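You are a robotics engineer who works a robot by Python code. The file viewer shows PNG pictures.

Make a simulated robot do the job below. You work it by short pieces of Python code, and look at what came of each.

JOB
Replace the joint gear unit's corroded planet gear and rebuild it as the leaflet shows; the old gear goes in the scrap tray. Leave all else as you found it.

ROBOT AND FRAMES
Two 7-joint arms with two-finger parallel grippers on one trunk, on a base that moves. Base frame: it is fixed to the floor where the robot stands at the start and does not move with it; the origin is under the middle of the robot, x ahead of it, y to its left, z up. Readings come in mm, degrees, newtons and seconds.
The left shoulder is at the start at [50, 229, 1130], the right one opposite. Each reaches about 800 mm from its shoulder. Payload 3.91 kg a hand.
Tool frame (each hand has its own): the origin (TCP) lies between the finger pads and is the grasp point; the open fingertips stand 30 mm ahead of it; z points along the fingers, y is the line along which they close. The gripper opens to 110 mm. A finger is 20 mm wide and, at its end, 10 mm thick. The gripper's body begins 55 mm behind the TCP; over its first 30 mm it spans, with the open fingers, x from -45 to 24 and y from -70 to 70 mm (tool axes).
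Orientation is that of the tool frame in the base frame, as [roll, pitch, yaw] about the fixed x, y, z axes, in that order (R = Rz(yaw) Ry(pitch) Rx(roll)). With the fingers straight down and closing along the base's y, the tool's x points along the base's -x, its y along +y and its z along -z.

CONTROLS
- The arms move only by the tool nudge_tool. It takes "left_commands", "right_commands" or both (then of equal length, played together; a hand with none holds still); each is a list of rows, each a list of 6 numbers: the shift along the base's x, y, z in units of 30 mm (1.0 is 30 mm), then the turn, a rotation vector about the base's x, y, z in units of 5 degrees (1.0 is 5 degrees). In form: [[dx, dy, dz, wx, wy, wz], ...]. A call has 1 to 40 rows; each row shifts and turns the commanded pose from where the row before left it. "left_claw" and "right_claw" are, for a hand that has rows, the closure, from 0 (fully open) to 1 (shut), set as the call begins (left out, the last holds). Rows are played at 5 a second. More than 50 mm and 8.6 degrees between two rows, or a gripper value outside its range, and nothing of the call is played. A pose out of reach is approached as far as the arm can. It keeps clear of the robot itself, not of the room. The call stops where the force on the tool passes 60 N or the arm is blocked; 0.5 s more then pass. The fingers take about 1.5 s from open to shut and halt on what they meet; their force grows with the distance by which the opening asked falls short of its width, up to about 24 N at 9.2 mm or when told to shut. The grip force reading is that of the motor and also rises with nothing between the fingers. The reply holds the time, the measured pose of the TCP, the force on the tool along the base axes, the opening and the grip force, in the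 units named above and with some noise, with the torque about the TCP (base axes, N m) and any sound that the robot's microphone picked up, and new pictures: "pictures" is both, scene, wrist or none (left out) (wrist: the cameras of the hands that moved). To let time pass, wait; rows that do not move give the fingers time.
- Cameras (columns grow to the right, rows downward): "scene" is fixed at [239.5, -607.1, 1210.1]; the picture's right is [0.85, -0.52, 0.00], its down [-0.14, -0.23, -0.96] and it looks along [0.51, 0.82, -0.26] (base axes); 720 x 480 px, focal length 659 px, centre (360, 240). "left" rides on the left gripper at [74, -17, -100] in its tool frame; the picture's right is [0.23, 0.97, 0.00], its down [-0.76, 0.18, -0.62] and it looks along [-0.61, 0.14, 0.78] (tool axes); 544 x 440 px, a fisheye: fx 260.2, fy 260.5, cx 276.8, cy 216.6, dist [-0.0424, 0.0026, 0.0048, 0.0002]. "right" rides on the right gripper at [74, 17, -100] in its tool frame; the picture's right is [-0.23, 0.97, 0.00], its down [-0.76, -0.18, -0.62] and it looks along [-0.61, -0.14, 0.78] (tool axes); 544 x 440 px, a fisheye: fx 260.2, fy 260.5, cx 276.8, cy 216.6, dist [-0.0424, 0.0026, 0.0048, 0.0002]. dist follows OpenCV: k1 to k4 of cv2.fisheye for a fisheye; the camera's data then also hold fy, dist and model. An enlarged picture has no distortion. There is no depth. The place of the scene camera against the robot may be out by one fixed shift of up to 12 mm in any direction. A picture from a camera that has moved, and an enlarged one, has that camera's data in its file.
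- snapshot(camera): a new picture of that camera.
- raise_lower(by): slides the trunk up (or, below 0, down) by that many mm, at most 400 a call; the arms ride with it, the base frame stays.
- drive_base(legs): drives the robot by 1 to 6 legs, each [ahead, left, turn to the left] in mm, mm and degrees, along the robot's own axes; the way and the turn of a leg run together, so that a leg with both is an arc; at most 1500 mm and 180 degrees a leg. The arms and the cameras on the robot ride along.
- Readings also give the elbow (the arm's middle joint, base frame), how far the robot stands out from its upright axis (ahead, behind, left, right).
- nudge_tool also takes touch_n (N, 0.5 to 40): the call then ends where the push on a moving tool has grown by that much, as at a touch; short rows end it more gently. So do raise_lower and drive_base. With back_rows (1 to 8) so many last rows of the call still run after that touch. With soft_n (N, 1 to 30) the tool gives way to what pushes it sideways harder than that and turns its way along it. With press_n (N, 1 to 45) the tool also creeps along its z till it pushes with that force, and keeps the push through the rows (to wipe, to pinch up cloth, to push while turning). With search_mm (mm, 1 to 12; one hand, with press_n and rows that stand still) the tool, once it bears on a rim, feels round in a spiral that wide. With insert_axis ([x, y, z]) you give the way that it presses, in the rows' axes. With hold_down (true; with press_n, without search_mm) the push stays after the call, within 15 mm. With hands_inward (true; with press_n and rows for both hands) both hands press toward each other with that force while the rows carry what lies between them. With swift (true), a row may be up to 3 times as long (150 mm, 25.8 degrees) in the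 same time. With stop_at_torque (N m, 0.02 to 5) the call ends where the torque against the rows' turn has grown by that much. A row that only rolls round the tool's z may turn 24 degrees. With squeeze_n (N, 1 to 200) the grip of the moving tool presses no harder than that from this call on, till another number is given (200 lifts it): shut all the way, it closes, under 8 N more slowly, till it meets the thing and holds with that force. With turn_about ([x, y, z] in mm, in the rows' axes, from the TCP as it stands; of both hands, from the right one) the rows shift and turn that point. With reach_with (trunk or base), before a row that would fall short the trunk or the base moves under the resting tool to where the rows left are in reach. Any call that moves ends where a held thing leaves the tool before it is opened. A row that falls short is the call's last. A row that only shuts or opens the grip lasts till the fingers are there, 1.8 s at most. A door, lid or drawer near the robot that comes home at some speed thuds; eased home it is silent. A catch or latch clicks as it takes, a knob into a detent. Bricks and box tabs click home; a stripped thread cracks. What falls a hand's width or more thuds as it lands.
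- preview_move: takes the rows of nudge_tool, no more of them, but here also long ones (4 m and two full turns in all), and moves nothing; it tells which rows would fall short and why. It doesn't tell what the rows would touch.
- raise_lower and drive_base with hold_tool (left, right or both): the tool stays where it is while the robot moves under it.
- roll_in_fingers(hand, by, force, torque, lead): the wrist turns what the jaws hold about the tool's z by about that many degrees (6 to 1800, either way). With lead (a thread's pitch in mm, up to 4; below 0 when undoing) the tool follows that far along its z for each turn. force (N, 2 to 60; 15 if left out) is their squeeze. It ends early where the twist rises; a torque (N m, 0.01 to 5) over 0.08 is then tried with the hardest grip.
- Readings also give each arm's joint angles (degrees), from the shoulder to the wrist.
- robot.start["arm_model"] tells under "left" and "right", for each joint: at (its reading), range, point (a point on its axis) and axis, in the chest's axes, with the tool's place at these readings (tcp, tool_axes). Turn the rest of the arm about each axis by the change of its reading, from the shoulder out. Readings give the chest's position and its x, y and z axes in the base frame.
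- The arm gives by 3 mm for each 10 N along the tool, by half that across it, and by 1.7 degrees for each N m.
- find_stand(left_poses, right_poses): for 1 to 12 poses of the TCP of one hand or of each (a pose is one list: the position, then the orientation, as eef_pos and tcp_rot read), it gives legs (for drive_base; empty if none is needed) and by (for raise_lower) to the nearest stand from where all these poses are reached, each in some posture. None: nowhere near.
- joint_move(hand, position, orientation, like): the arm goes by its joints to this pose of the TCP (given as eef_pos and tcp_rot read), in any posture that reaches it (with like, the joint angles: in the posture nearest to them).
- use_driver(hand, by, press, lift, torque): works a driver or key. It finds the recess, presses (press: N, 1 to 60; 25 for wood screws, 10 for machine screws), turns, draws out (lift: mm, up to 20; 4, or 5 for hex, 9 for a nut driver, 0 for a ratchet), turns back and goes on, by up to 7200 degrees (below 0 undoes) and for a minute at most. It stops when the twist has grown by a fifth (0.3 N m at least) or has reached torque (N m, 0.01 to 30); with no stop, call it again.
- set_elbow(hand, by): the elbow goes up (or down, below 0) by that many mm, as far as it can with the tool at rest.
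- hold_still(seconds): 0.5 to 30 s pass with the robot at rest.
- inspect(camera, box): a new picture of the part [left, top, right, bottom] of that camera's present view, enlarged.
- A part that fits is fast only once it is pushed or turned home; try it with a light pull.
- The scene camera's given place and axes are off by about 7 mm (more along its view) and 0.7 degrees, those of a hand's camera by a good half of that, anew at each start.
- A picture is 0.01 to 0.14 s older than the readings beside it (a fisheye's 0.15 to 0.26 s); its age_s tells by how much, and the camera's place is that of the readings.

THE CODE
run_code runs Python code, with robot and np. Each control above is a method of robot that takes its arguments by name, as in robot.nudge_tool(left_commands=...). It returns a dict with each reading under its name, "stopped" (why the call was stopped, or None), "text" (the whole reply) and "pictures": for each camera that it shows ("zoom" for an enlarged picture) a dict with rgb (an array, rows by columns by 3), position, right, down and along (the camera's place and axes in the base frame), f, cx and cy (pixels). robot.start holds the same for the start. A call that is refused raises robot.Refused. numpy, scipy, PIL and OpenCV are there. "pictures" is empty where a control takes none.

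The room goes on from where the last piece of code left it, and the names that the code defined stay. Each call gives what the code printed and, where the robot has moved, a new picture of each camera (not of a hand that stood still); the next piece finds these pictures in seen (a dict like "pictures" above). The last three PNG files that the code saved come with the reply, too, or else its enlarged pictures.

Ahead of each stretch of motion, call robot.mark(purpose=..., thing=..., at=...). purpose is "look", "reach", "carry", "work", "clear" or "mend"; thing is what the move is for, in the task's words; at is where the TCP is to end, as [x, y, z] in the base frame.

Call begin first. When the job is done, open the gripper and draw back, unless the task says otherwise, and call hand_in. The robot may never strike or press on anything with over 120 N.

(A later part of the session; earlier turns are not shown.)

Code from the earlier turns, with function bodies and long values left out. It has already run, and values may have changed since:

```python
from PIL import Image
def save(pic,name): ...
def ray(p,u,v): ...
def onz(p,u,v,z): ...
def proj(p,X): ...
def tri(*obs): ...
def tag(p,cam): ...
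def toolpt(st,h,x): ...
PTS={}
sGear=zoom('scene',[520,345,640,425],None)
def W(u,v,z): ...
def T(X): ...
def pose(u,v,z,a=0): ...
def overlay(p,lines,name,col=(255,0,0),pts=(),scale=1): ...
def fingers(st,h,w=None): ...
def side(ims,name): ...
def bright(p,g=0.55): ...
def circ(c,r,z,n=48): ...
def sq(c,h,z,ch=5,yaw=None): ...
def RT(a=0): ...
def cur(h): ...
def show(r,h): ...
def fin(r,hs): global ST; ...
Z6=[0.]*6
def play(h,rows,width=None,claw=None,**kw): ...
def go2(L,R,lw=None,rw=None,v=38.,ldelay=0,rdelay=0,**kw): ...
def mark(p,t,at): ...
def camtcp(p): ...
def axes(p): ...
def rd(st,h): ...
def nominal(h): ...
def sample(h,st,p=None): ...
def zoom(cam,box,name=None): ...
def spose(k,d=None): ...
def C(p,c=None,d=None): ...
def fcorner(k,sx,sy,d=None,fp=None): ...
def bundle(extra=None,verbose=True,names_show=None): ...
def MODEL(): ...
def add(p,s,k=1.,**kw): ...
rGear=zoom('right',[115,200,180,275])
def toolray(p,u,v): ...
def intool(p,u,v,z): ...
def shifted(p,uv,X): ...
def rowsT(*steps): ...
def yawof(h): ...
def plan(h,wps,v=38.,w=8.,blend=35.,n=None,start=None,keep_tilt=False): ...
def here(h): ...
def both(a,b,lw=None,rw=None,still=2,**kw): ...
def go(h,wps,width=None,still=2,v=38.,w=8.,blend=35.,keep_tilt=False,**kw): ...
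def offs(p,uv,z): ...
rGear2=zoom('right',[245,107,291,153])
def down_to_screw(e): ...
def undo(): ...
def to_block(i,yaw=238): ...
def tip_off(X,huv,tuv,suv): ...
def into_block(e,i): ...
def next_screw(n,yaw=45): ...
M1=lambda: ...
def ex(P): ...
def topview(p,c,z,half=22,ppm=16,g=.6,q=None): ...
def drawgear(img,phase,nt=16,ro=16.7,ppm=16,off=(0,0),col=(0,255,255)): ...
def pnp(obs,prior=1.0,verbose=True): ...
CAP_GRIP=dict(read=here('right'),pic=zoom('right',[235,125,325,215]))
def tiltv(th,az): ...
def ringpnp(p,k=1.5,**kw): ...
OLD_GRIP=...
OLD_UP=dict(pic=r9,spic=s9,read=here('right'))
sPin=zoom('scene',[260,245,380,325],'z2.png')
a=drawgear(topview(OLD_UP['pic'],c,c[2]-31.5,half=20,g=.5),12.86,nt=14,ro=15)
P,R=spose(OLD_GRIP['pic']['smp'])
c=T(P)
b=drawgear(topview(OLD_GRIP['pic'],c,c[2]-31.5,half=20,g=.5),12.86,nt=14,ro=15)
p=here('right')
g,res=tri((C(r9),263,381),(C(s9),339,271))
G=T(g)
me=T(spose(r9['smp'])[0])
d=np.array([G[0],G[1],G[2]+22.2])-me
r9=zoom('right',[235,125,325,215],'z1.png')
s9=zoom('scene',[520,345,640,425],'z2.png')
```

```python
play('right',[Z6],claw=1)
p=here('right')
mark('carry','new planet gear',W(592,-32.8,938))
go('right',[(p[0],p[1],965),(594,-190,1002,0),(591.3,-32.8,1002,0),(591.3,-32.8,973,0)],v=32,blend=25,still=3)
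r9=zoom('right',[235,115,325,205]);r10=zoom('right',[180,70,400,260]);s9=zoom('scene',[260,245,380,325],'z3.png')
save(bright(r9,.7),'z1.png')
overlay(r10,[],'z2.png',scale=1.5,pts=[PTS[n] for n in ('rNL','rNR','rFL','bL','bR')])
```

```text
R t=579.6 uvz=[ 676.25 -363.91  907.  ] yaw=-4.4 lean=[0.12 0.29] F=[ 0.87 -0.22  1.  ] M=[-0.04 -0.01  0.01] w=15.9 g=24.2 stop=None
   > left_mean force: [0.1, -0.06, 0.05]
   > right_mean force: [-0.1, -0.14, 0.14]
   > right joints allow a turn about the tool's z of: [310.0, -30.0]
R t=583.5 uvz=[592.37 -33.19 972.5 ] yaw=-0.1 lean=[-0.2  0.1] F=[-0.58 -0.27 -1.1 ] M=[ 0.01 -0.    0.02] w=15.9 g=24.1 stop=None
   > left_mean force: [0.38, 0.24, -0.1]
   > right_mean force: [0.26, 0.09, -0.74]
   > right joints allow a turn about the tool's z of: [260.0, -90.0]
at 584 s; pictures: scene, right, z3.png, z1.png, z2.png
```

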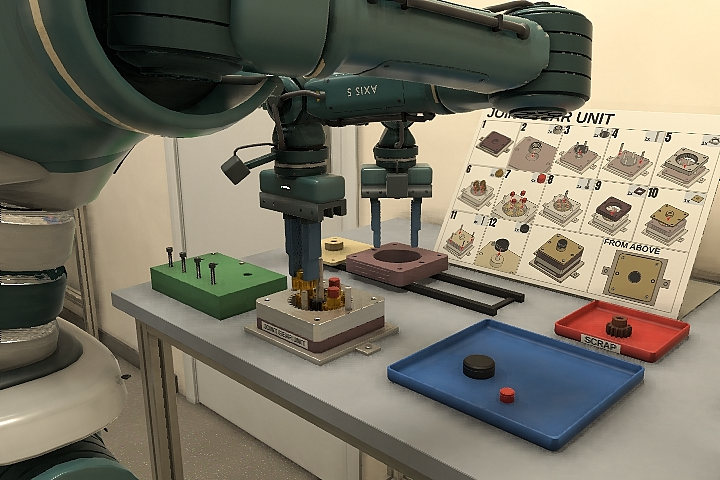

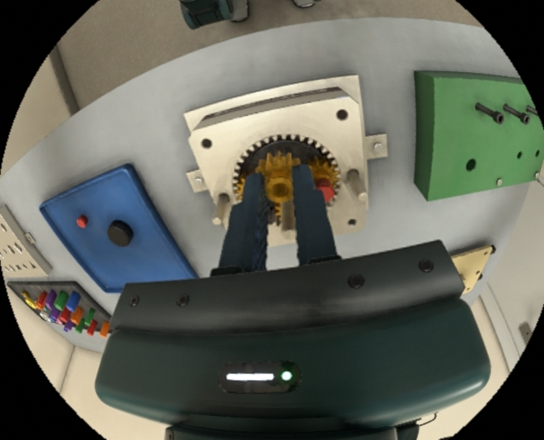

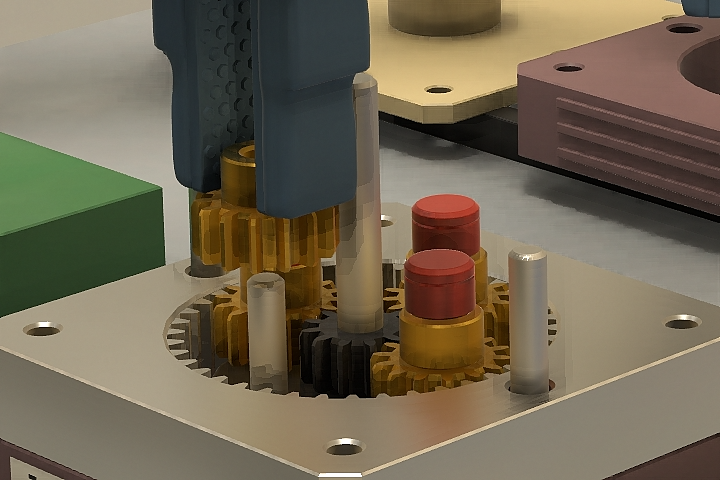

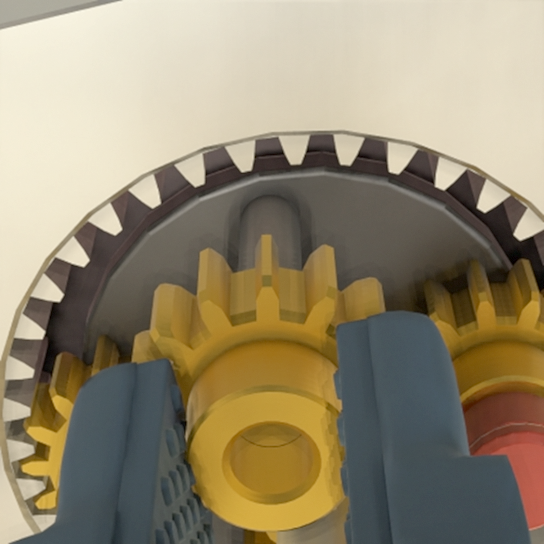

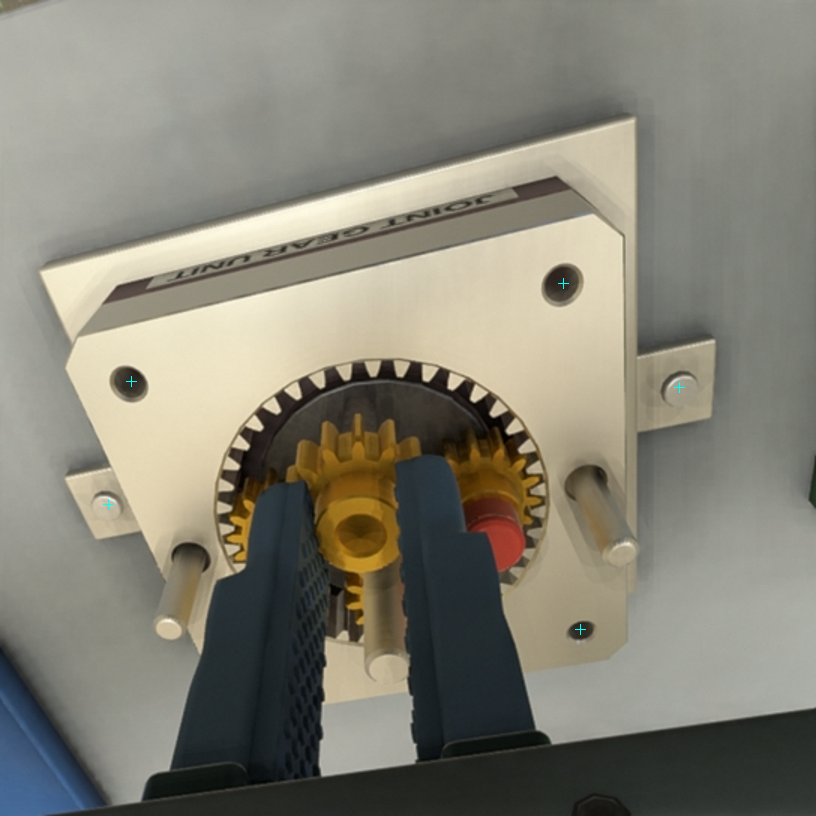

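```python
me=ringpnp(r10,rNL=(562,284),rNR=(129,383),rFL=(581,631),bL=(680,389),bR=(107,506))
pb=T(onz(C(r9),268.5,220,894));print('pin base',pb)
pt=T(onz(C(sPin),266,279,923.3));print('pin top by scene',pt)
o,dv=ray(C(sPin),266,279);o,dv=T(o),T(dv);t=(pb[1]-o[1])/dv[1];print('pin top at that v',o+t*dv)
hub=T(onz(C(r9),271,462,me[2]-22.2));print('hub top',hub)
gc=hub.copy()
a=drawgear(topview(r9,gc,me[2]-32.2,half=20,g=.7),12.86,nt=14,ro=15)
b=drawgear(topview(r9,gc,905.6,half=20,g=.7),12.86,nt=14,ro=15)
side([a,b],'z1.png')
overlay(bright(s9,.7),[circ(W(*gc),15,me[2]-32.2),circ(W(*gc),15,me[2]-44.2),circ(W(*gc),9.1,me[2]-22.2),circ(W(*pb),4,922.3),circ(W(*pb),4,900)],'z2.png',scale=1.5)
```

```text
pose [592.67 -33.05 972.26] delta [ 0.04  0.29 -0.87] [-0.    0.02 -0.05] res mm [ 0.17  0.09  0.12 -0.03 -0.18  0.03 -0.03 -0.07 -0.06 -0.06]
pin base [591.55 -33.04 894.  ]
pin top by scene [591.59 -33.34 923.3 ]
pin top at that v [591.84 -33.04 923.16]
hub top [593.4  -33.28 950.06]
at 584 s; pictures: z1.png, z2.png
```

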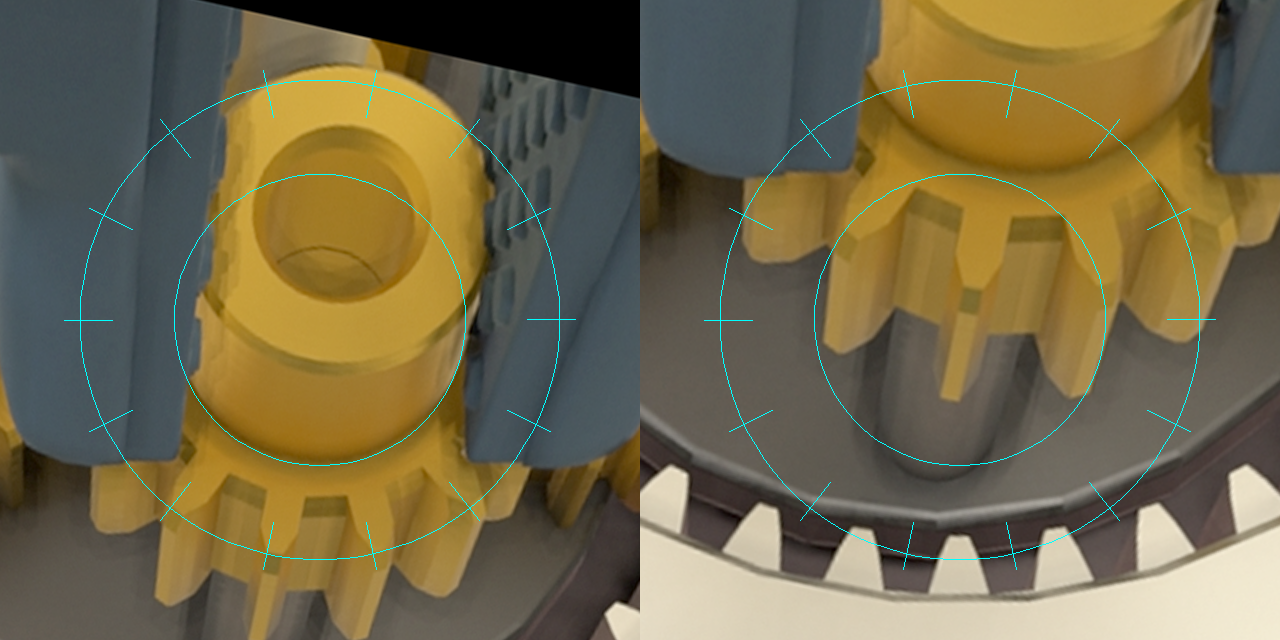

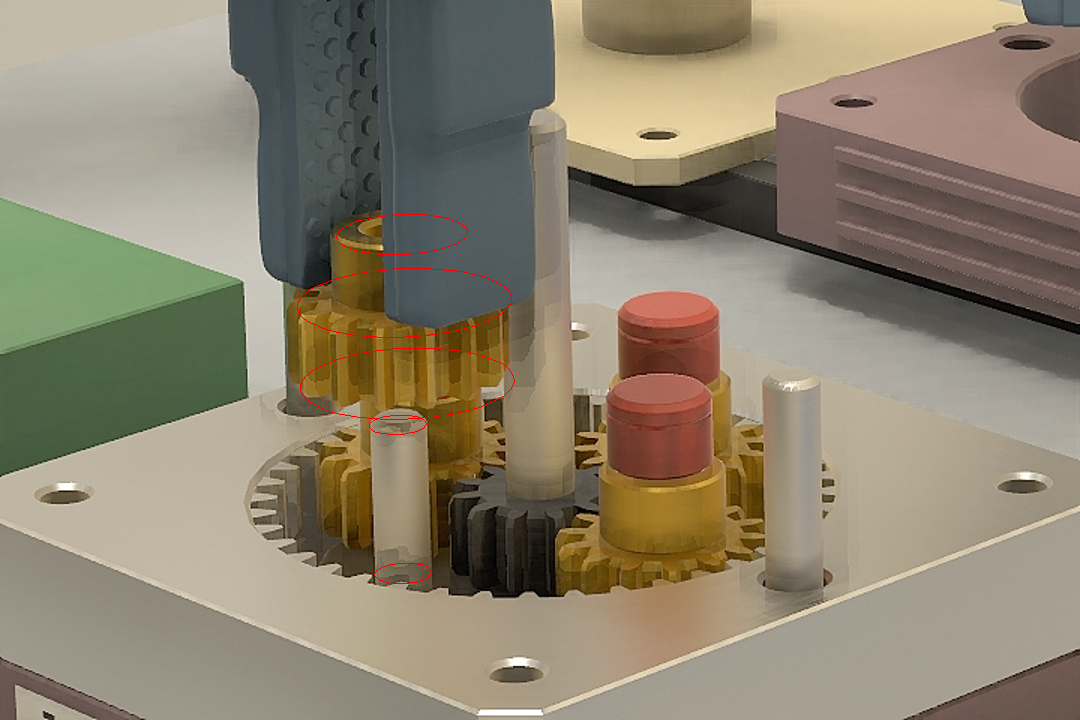

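```python
rows=rowsT((-.6,0,-2,1),(0,0,-7,5),(0,0,-11,4));rows[0][5]=-1.5/5
play('right',rows,touch_n=3)
r9=zoom('right',[245,130,315,200]);r10=zoom('right',[175,75,400,265]);s9=zoom('scene',[260,245,380,325],'z3.png')
save(bright(r9,.6),'z1.png')
overlay(r10,[],'z2.png',scale=1.5,pts=[PTS[n] for n in ('rNL','rNR','rFL','bL','bR')])
```

```text
R t=585.2 uvz=[590.84 -31.06 967.3 ] yaw=-1.6 lean=[-0.1  0. ] F=[-0.32 -0.44  0.3 ] M=[-0.07 -0.    0.03] w=15.9 g=23.8 stop=stopped in row 6 (right hand): the force on the tool changed by as much as was asked; the commanded pose now lies on the row's line, as far along as the tool got
   > right joints allow a turn about the tool's z of: [260.0, -90.0]
   > stopped in row 6 (right hand): the force on the tool changed by as much as was asked; the commanded pose now lies on the row's line, as far along as the tool got
at 585 s; pictures: scene, right, z3.png, z1.png, z2.png
```

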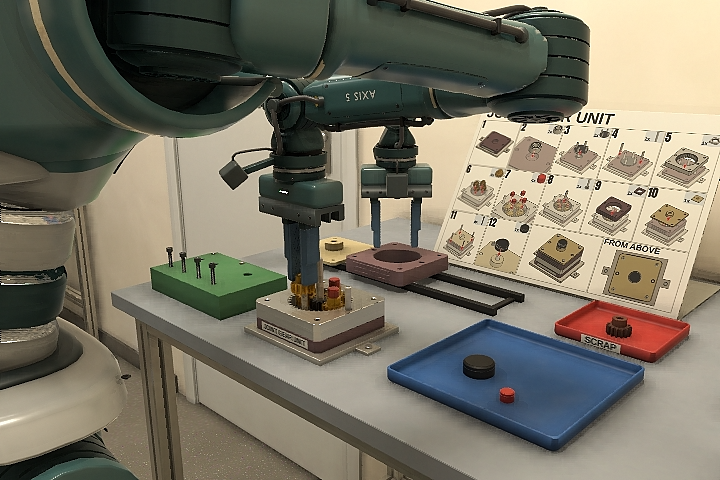

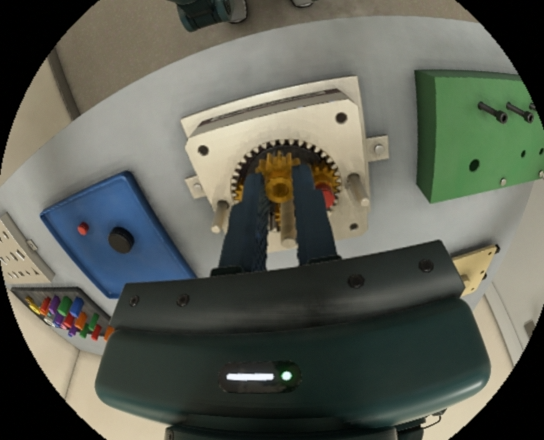

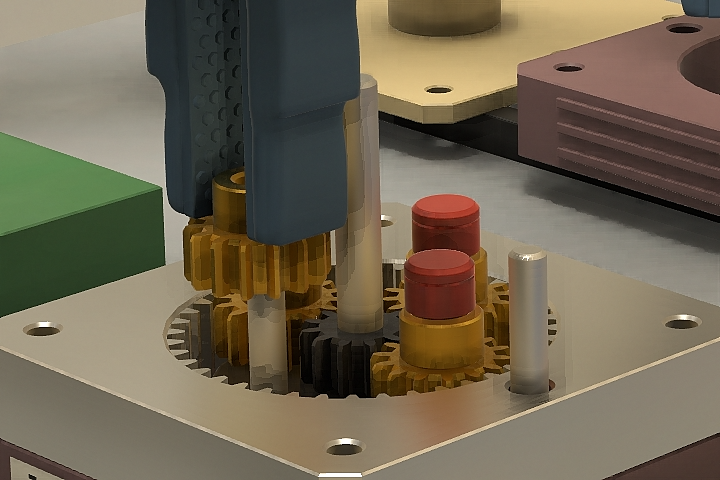

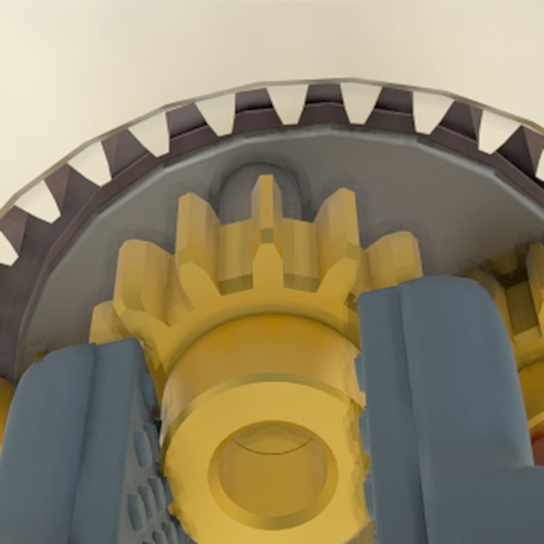

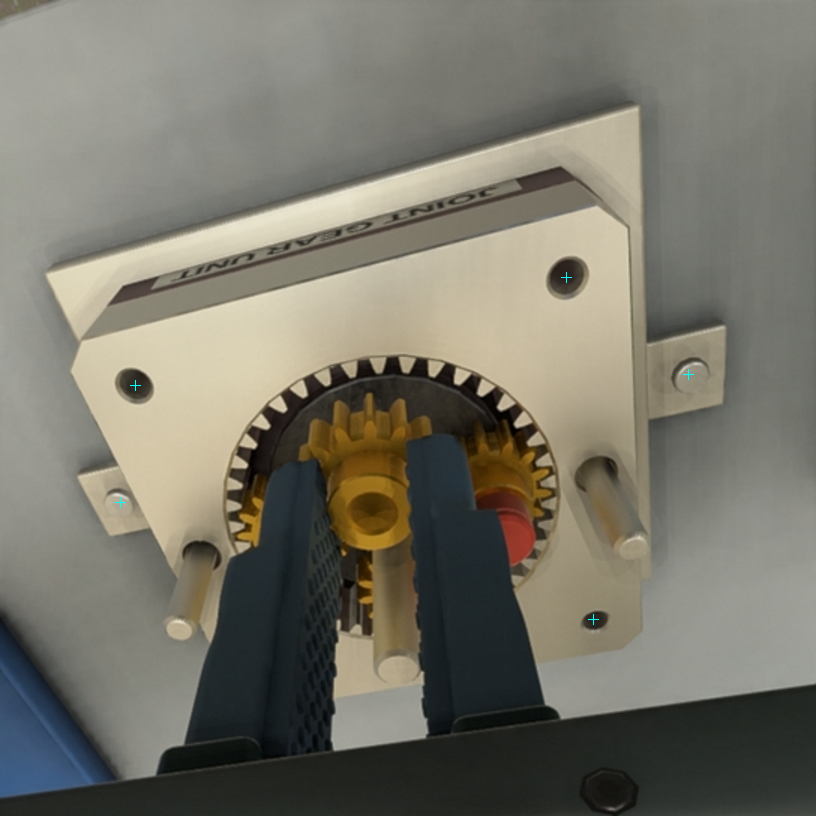

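```python
me=ringpnp(r10,rNL=(567.5,277),rNR=(134,385),rFL=(595,620),bL=(691,376),bR=(119,503))
mark('mend','new planet gear',W(592,-33,952))
play('right',rowsT((.9,-1.5,.3,2),(0,0,-4,4),(0,0,-10,4)),touch_n=5)
r9=zoom('right',[245,130,315,200]);r10=zoom('right',[175,75,400,265]);s9=zoom('scene',[260,245,380,325],'z3.png')
save(bright(r9,.6),'z1.png')
overlay(r10,[],'z2.png',scale=1.5,pts=[PTS[n] for n in ('rNL','rNR','rFL','bL','bR')])
```

```text
pose [591.36 -31.54 966.37] delta [ 0.44 -0.12 -0.99] [-0.01 -0.    0.02] res mm [ 0.    0.    0.13  0.01 -0.13  0.22 -0.1  -0.29  0.09  0.04]
R t=587.7 uvz=[592.97 -34.48 952.5 ] yaw=-1.6 lean=[-0.1  0. ] F=[0.22 0.05 0.6 ] M=[ 0.04  0.   -0.05] w=15.9 g=24.0 stop=None
   > right joints allow a turn about the tool's z of: [260.0, -90.0]
at 588 s; pictures: scene, right, z3.png, z1.png, z2.png
```

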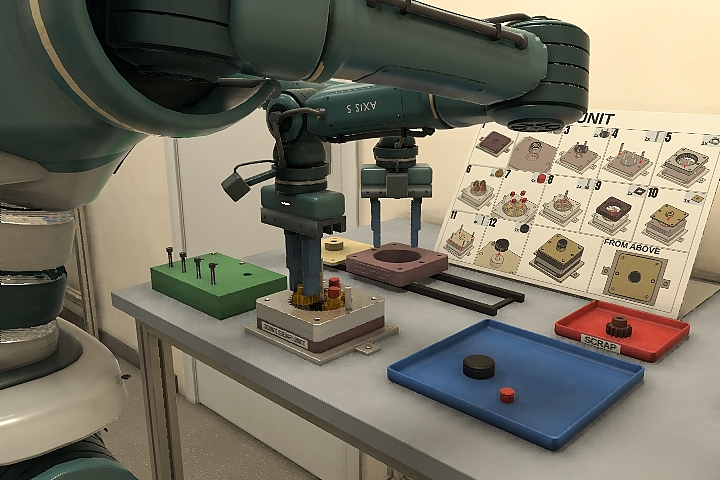

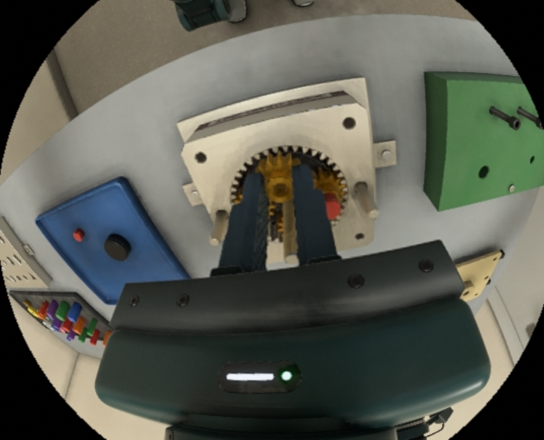

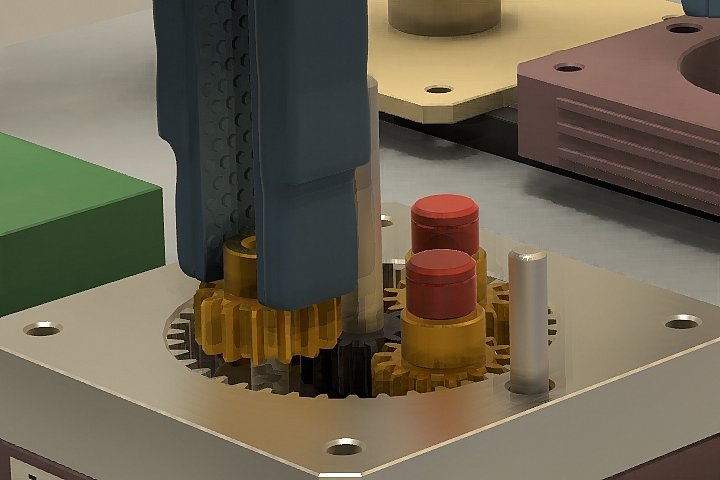

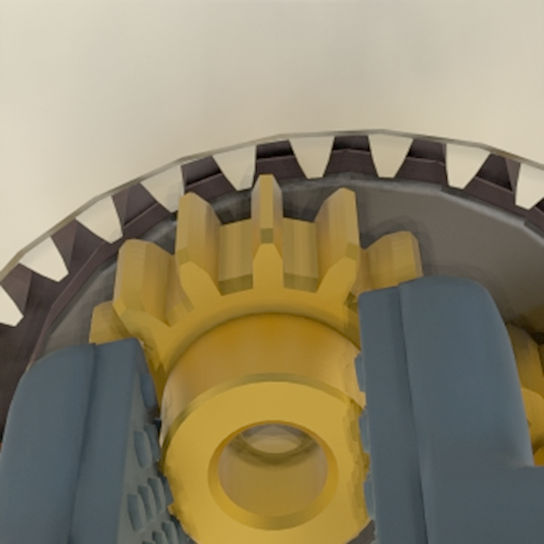

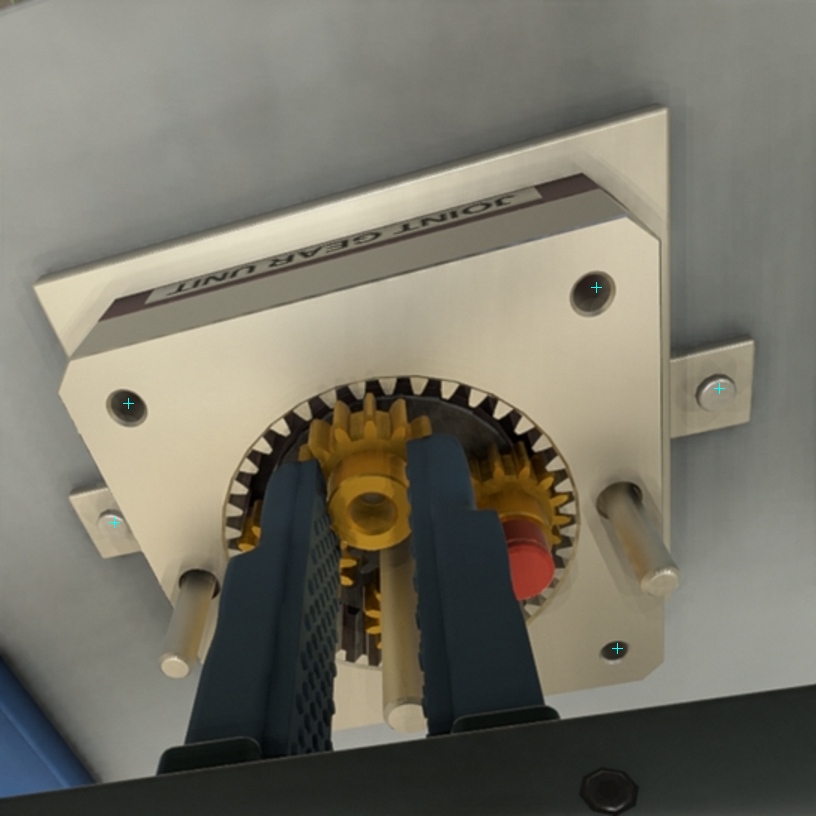

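```python
me=ringpnp(r10,rNL=(592.5,293),rNR=(126.5,408),rFL=(615,651),bL=(717,393),bR=(111,523))
mark('carry','new planet gear',W(592,-33.3,937))
play('right',rowsT((0,.3,-6,5),(0,0,-12,6)),touch_n=5)
r9=zoom('right',[245,130,315,200]);s9=zoom('scene',[260,245,380,325],'z2.png')
save(bright(r9,.6),'z1.png')
```

```text
pose [592.28 -33.61 952.12] delta [-0.55  0.78 -0.27] [-0.   -0.04  0.06] res mm [ 0.12 -0.13 -0.14 -0.32 -0.23  0.16 -0.07 -0.23  0.35  0.47]
R t=590.7 uvz=[591.37 -32.22 936.6 ] yaw=-1.6 lean=[-0.1  0. ] F=[ 0.39 -0.1   0.3 ] M=[-0.05  0.    0.02] w=15.9 g=23.8 stop=stopped in row 11 (right hand): the force on the tool changed by as much as was asked; the commanded pose now lies on the row's line, as far along as the tool got
   > right joints allow a turn about the tool's z of: [270.0, -90.0]
   > stopped in row 11 (right hand): the force on the tool changed by as much as was asked; the commanded pose now lies on the row's line, as far along as the tool got
at 591 s; pictures: scene, right, z2.png, z1.png
```

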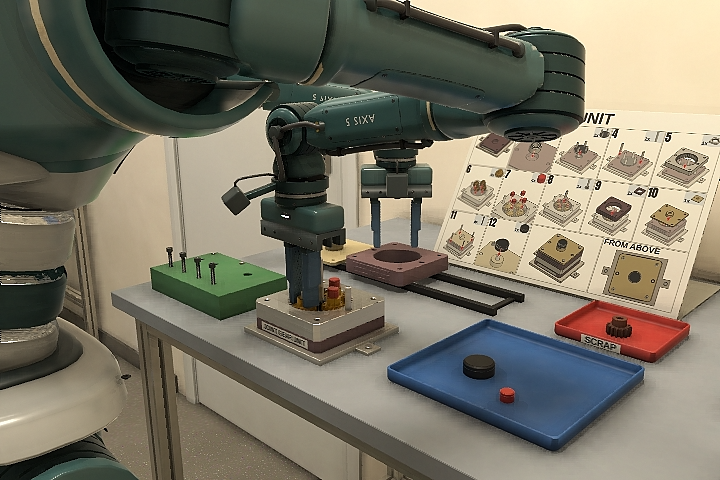

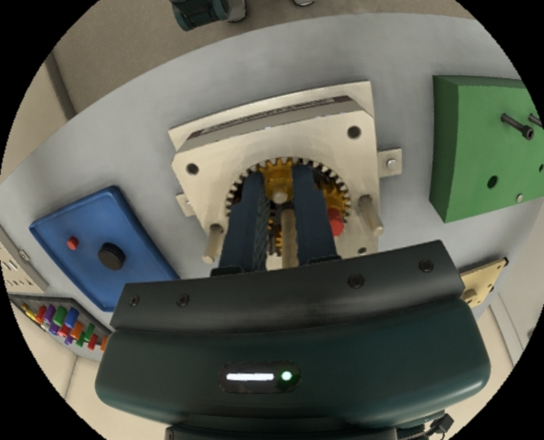

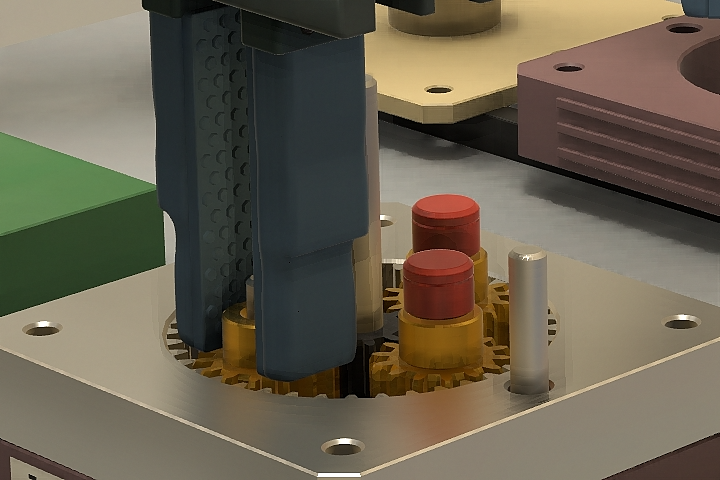

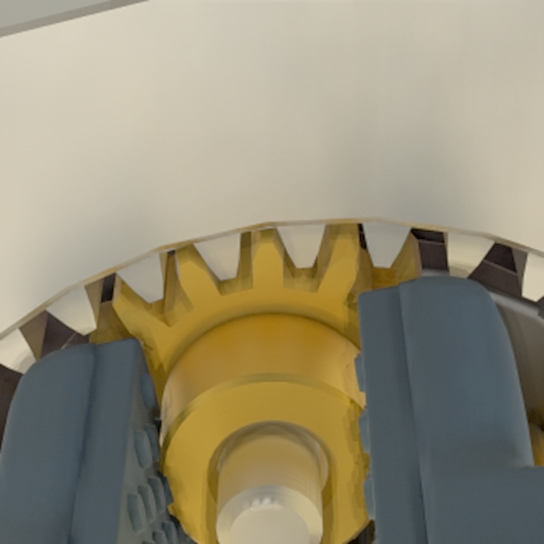

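```python
p=here('right')
mark('clear','new planet gear',W(p[0],p[1],990))
play('right',[Z6],width=26)
mark('reach','red cap',W(624.2,-313.3,896.5))
go('right',[(p[0],p[1],992),(595,-190,992,0),(624.2,-313.3,962,0),(624.2,-313.3,917,0)],v=34,blend=25,still=3)
r9=zoom('right',[240,120,320,200],'z1.png');s9=zoom('scene',[450,340,570,420],'z2.png');sNew=zoom('scene',[260,245,380,325],'z3.png')
```

```text
R t=591.3 uvz=[591.27 -32.2  936.6 ] yaw=-1.9 lean=[-0.2   0.01] F=[-1.31  0.53 -0.7 ] M=[ 0.03 -0.02  0.01] w=25.8 g=0.0 stop=None
   > left_mean force: [0.08, 0.12, -0.07]
   > right_mean force: [0.25, 0.0, 0.08]
   > right joints allow a turn about the tool's z of: [270.0, -90.0]
R t=594.6 uvz=[ 626.18 -312.57  916.2 ] yaw=0.1 lean=[0.1 0. ] F=[ 0.49 -0.53 -0.2 ] M=[-0.03  0.01  0.02] w=25.8 g=0.1 stop=None
   > left_mean force: [0.16, -0.17, -0.16]
   > right_mean force: [0.11, -0.13, 0.04]
   > right joints allow a turn about the tool's z of: [300.0, -40.0]
at 595 s; pictures: scene, right, z1.png, z2.png, z3.png
```

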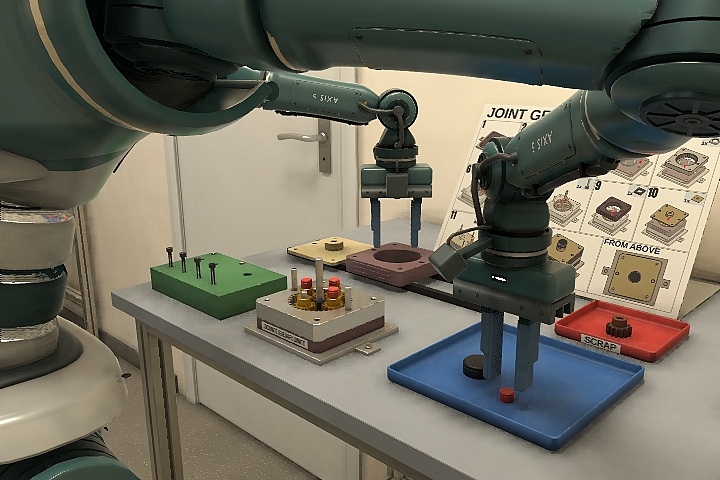

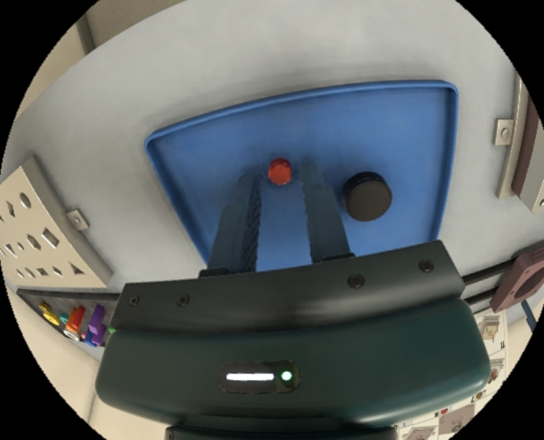

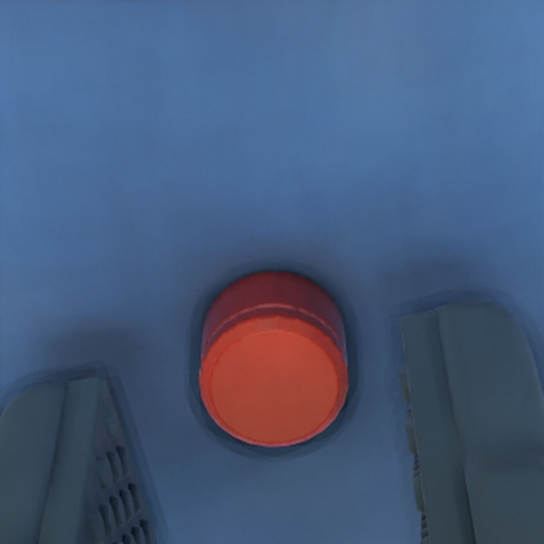

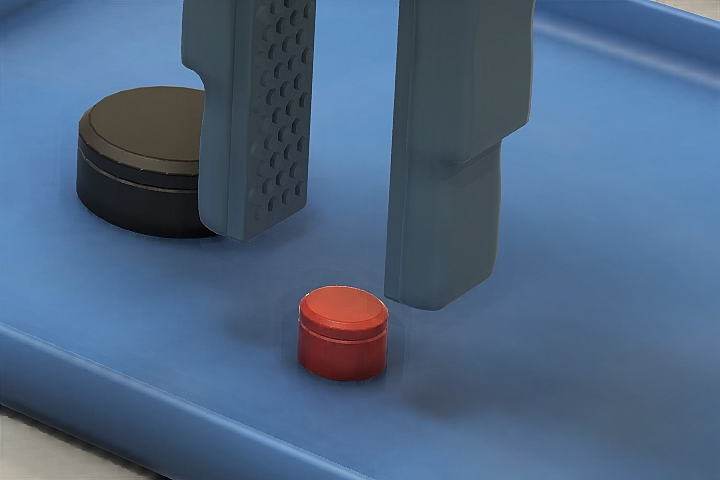

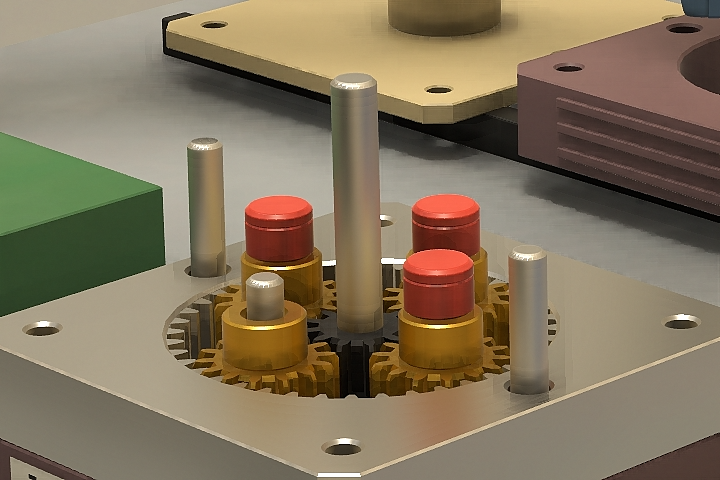

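```python
g,res=tri((C(r9),274,385),(C(s9),344,305));G=T(g);me=T(spose(r9['smp'])[0]);print(G,res,me)
d=np.array([G[0],G[1],G[2]+22.3])-me;print(d)
play('right',rowsT((d[0],d[1],-10,2),(0,0,d[2]+10,4)),touch_n=3)
play('right',[Z6],claw=1)
rc=zoom('right',[235,125,325,215])
p=here('right')
PIN=T(onz(C(sNew),264.5,278,923.2));print(PIN)
mark('carry','red cap',W(PIN[0],PIN[1],949))
go('right',[(p[0],p[1],955),(594,-190,990,0),(PIN[0],PIN[1],990,0),(PIN[0],PIN[1],961,0)],v=34,blend=25,still=3)
r9=zoom('right',[235,125,325,215]);r10=zoom('right',[175,75,400,265]);s9=zoom('scene',[260,245,380,325],'z3.png')
side([Image.fromarray(bright(r9,.7)['rgb']),Image.fromarray(bright(CAP_GRIP['pic'],.7)['rgb'])],'z1.png')
overlay(r10,[],'z2.png',scale=1.5,pts=[PTS[n] for n in ('rNL','rNR','rFL','bL','bR')])
```

```text
[ 626.99 -312.15  874.07] [0.9, 0.9] [ 625.77 -312.61  916.11]
[  1.22   0.46 -19.74]
R t=596.3 uvz=[ 623.9 -311.8  897.8] yaw=0.1 lean=[0.1 0. ] F=[-0.02 -0.51  0.5 ] M=[ 0.02 -0.    0.01] w=25.8 g=0.2 stop=None
   > right joints allow a turn about the tool's z of: [300.0, -40.0]
R t=597.0 uvz=[ 623.93 -311.7   897.7 ] yaw=0.1 lean=[0.1 0. ] F=[ 0.87 -0.22 -0.6 ] M=[0.04 0.01 0.01] w=14.3 g=23.8 stop=None
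   > left_mean force: [-0.06, -0.14, -0.08]
   > right_mean force: [-0.11, 0.1, 0.02]
   > right joints allow a turn about the tool's z of: [300.0, -40.0]
[591.96 -32.42 923.2 ]
R t=600.3 uvz=[592.73 -34.62 962.1 ] yaw=0.1 lean=[0.1 0. ] F=[-0.1   0.02 -0.6 ] M=[ 0.01 -0.02  0.  ] w=14.3 g=24.5 stop=None
   > left_mean force: [-0.01, 0.02, -0.11]
   > right_mean force: [-0.58, -0.06, 0.16]
   > right joints allow a turn about the tool's z of: [260.0, -90.0]
at 600 s; pictures: scene, right, z3.png, z1.png, z2.png
```

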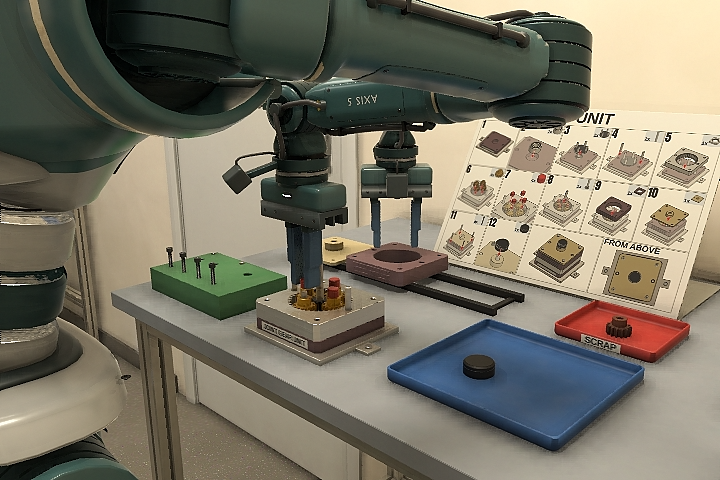

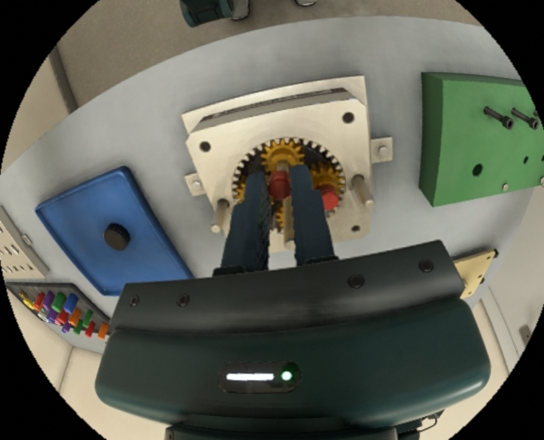

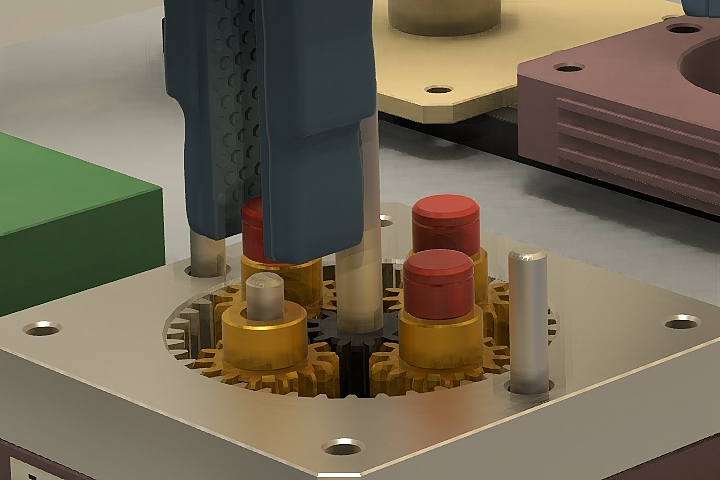

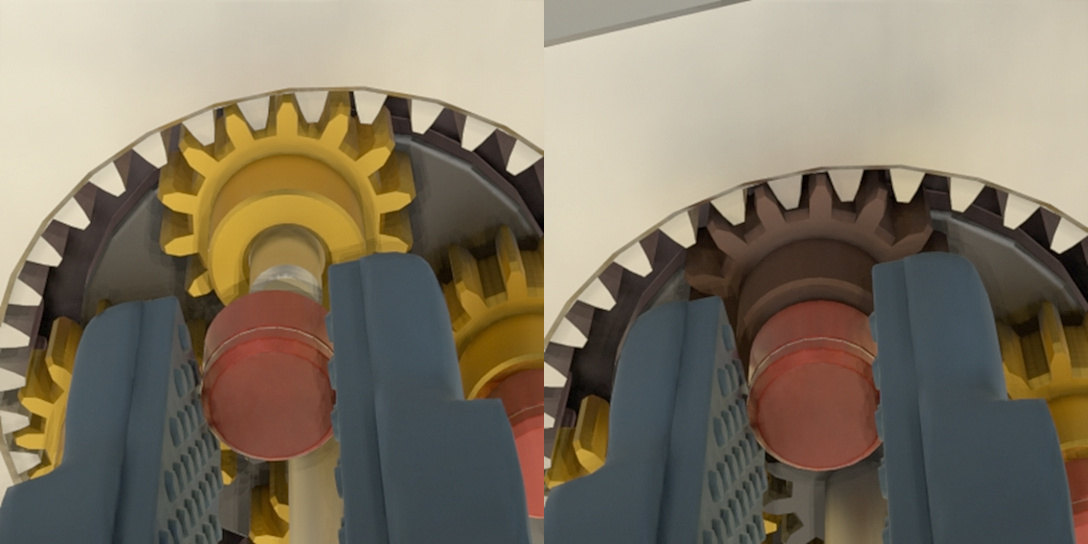

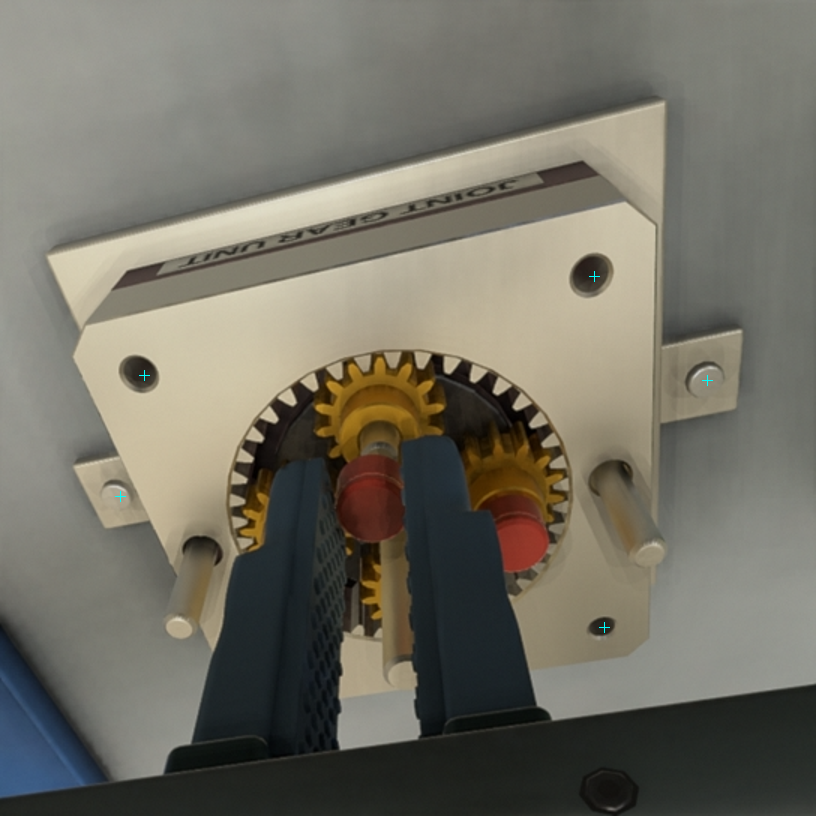

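```python
me=ringpnp(r10,rNL=(591.5,275),rNR=(139,374),rFL=(601.5,627.5),bL=(706,380),bR=(115,494))
pin,res=tri((C(r9),286,301),(C(sNew),264.5,278));print('pin',T(pin),res)
print('hub',T(onz(C(r9),286,254,915.6)))
for zt in (22,23,24): print('cap',zt,T(onz(C(r9),271,400,me[2]-zt)))
cp=onz(C(r9),271,400,me[2]-23)
overlay(bright(s9,.7),[circ(cp,7.5,cp[2]-1),circ(cp,7.5,cp[2]-10.3),circ(pin,4,922.3)],'z1.png',scale=1.5)
```

```text
pose [593.65 -34.69 961.84] delta [ 0.84  0.79 -0.88] [-0.01 -0.04  0.09] res mm [-0.04 -0.12 -0.08 -0.13 -0.01  0.01 -0.12 -0.12  0.31  0.35]
pin [592.02 -32.64 923.36] [0.22, 0.22]
hub [590.67 -32.33 915.6 ]
cap 22 [593.93 -34.82 939.84]
cap 23 [594.57 -34.96 938.84]
cap 24 [595.21 -35.09 937.84]
at 600 s; pictures: z1.png
```

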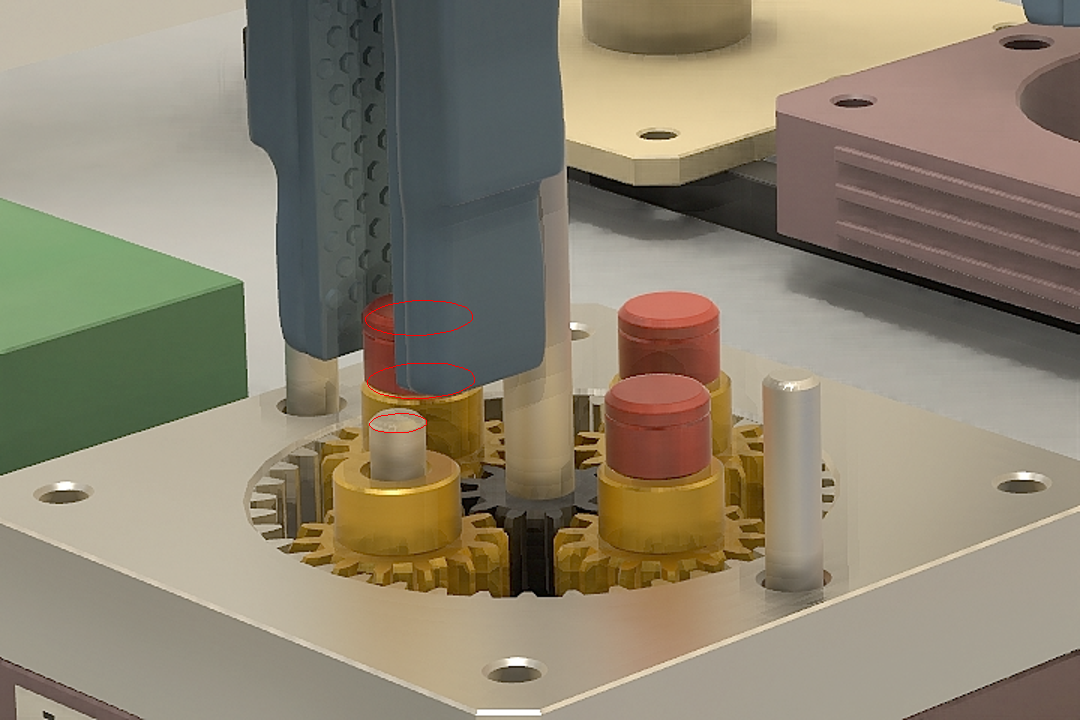

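```python
play('right',rowsT((-2.0,1.5,-2,2),(0,0,-13,10)),touch_n=4)
r9=zoom('right',[235,125,325,215]);s9=zoom('scene',[260,245,380,325],'z2.png')
side([Image.fromarray(bright(r9,.7)['rgb']),Image.fromarray(bright(CAP_GRIP['pic'],.7)['rgb'])],'z1.png')
```

```text
R t=602.3 uvz=[591.66 -32.3  955.1 ] yaw=0.1 lean=[0.1 0. ] F=[-0.75 -0.95  1.3 ] M=[-0.01  0.03  0.01] w=14.3 g=23.8 stop=stopped in row 7 (right hand): the force on the tool changed by as much as was asked; the commanded pose now lies on the row's line, as far along as the tool got
   > right joints allow a turn about the tool's z of: [270.0, -90.0]
   > stopped in row 7 (right hand): the force on the tool changed by as much as was asked; the commanded pose now lies on the row's line, as far along as the tool got
at 602 s; pictures: scene, right, z2.png, z1.png
```

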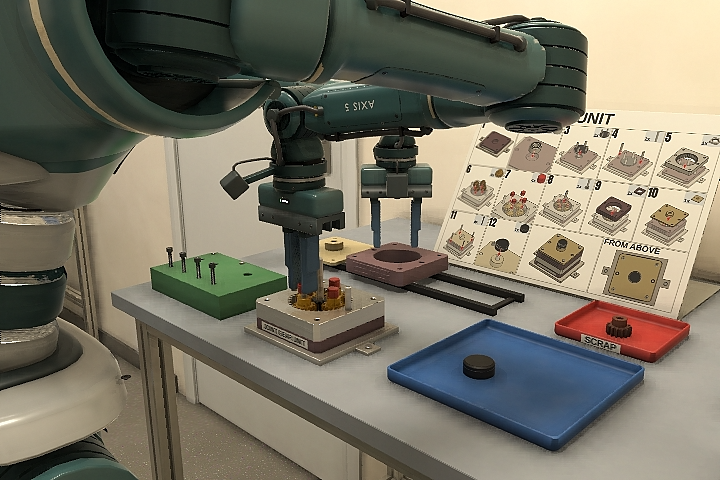

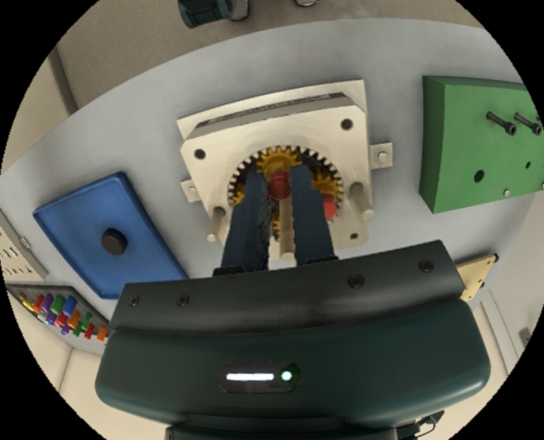

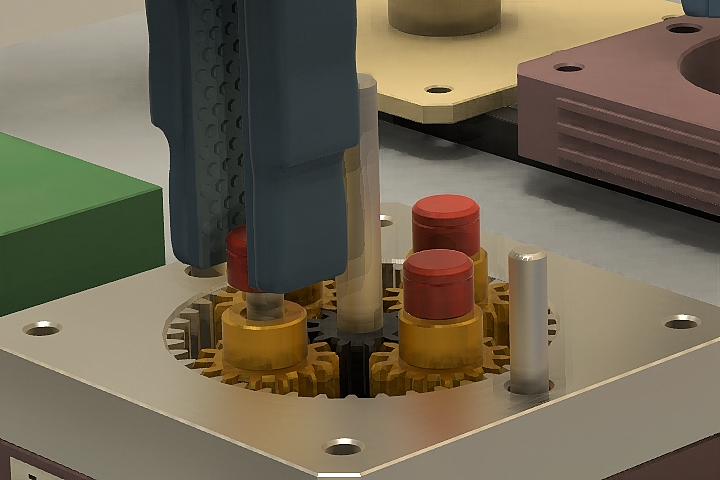

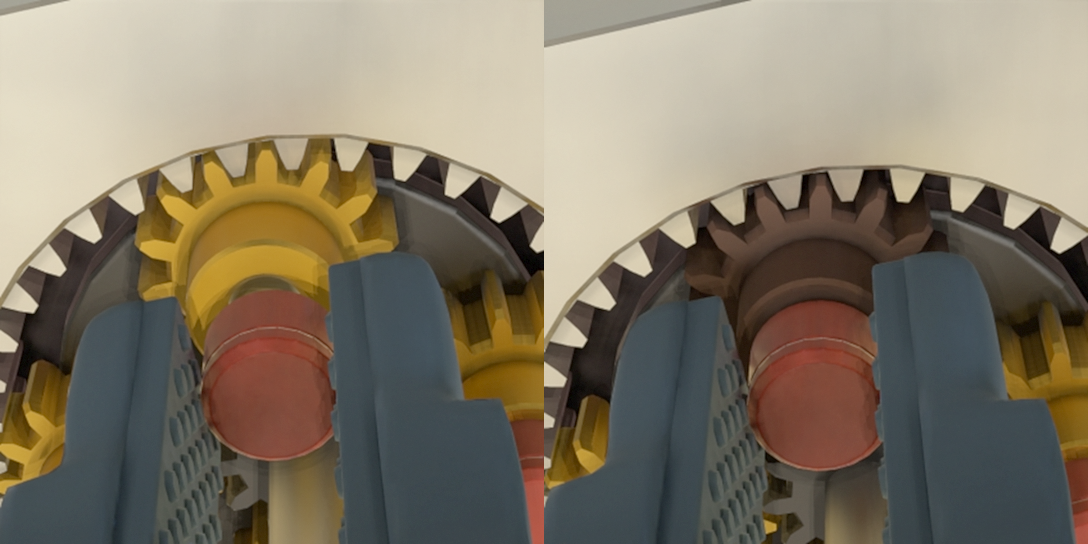

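```python
mark('work','red cap',cur('right')[0]-[0,0,6])
play('right',rowsT((.1,-.3,0,1))+[Z6]*7,press_n=18)
r9=zoom('right',[235,125,325,215]);s9=zoom('scene',[260,245,380,325],'z2.png')
side([Image.fromarray(bright(r9,.7)['rgb']),Image.fromarray(bright(CAP_GRIP['pic'],.7)['rgb'])],'z1.png')
```

```text
R t=604.1 uvz=[589.53 -31.35 947.3 ] yaw=0.2 lean=[0.1 0. ] F=[-3.35 -2.67 16.8 ] M=[-0.08  0.09  0.  ] w=14.3 g=24.1 stop=None
   > left_mean force: [-0.11, 0.0, 0.13]
   > right_mean force: [-2.48, -3.69, 14.13]
   > right joints allow a turn about the tool's z of: [270.0, -90.0]
   > heard: snap
at 604 s; pictures: scene, right, z2.png, z1.png
```

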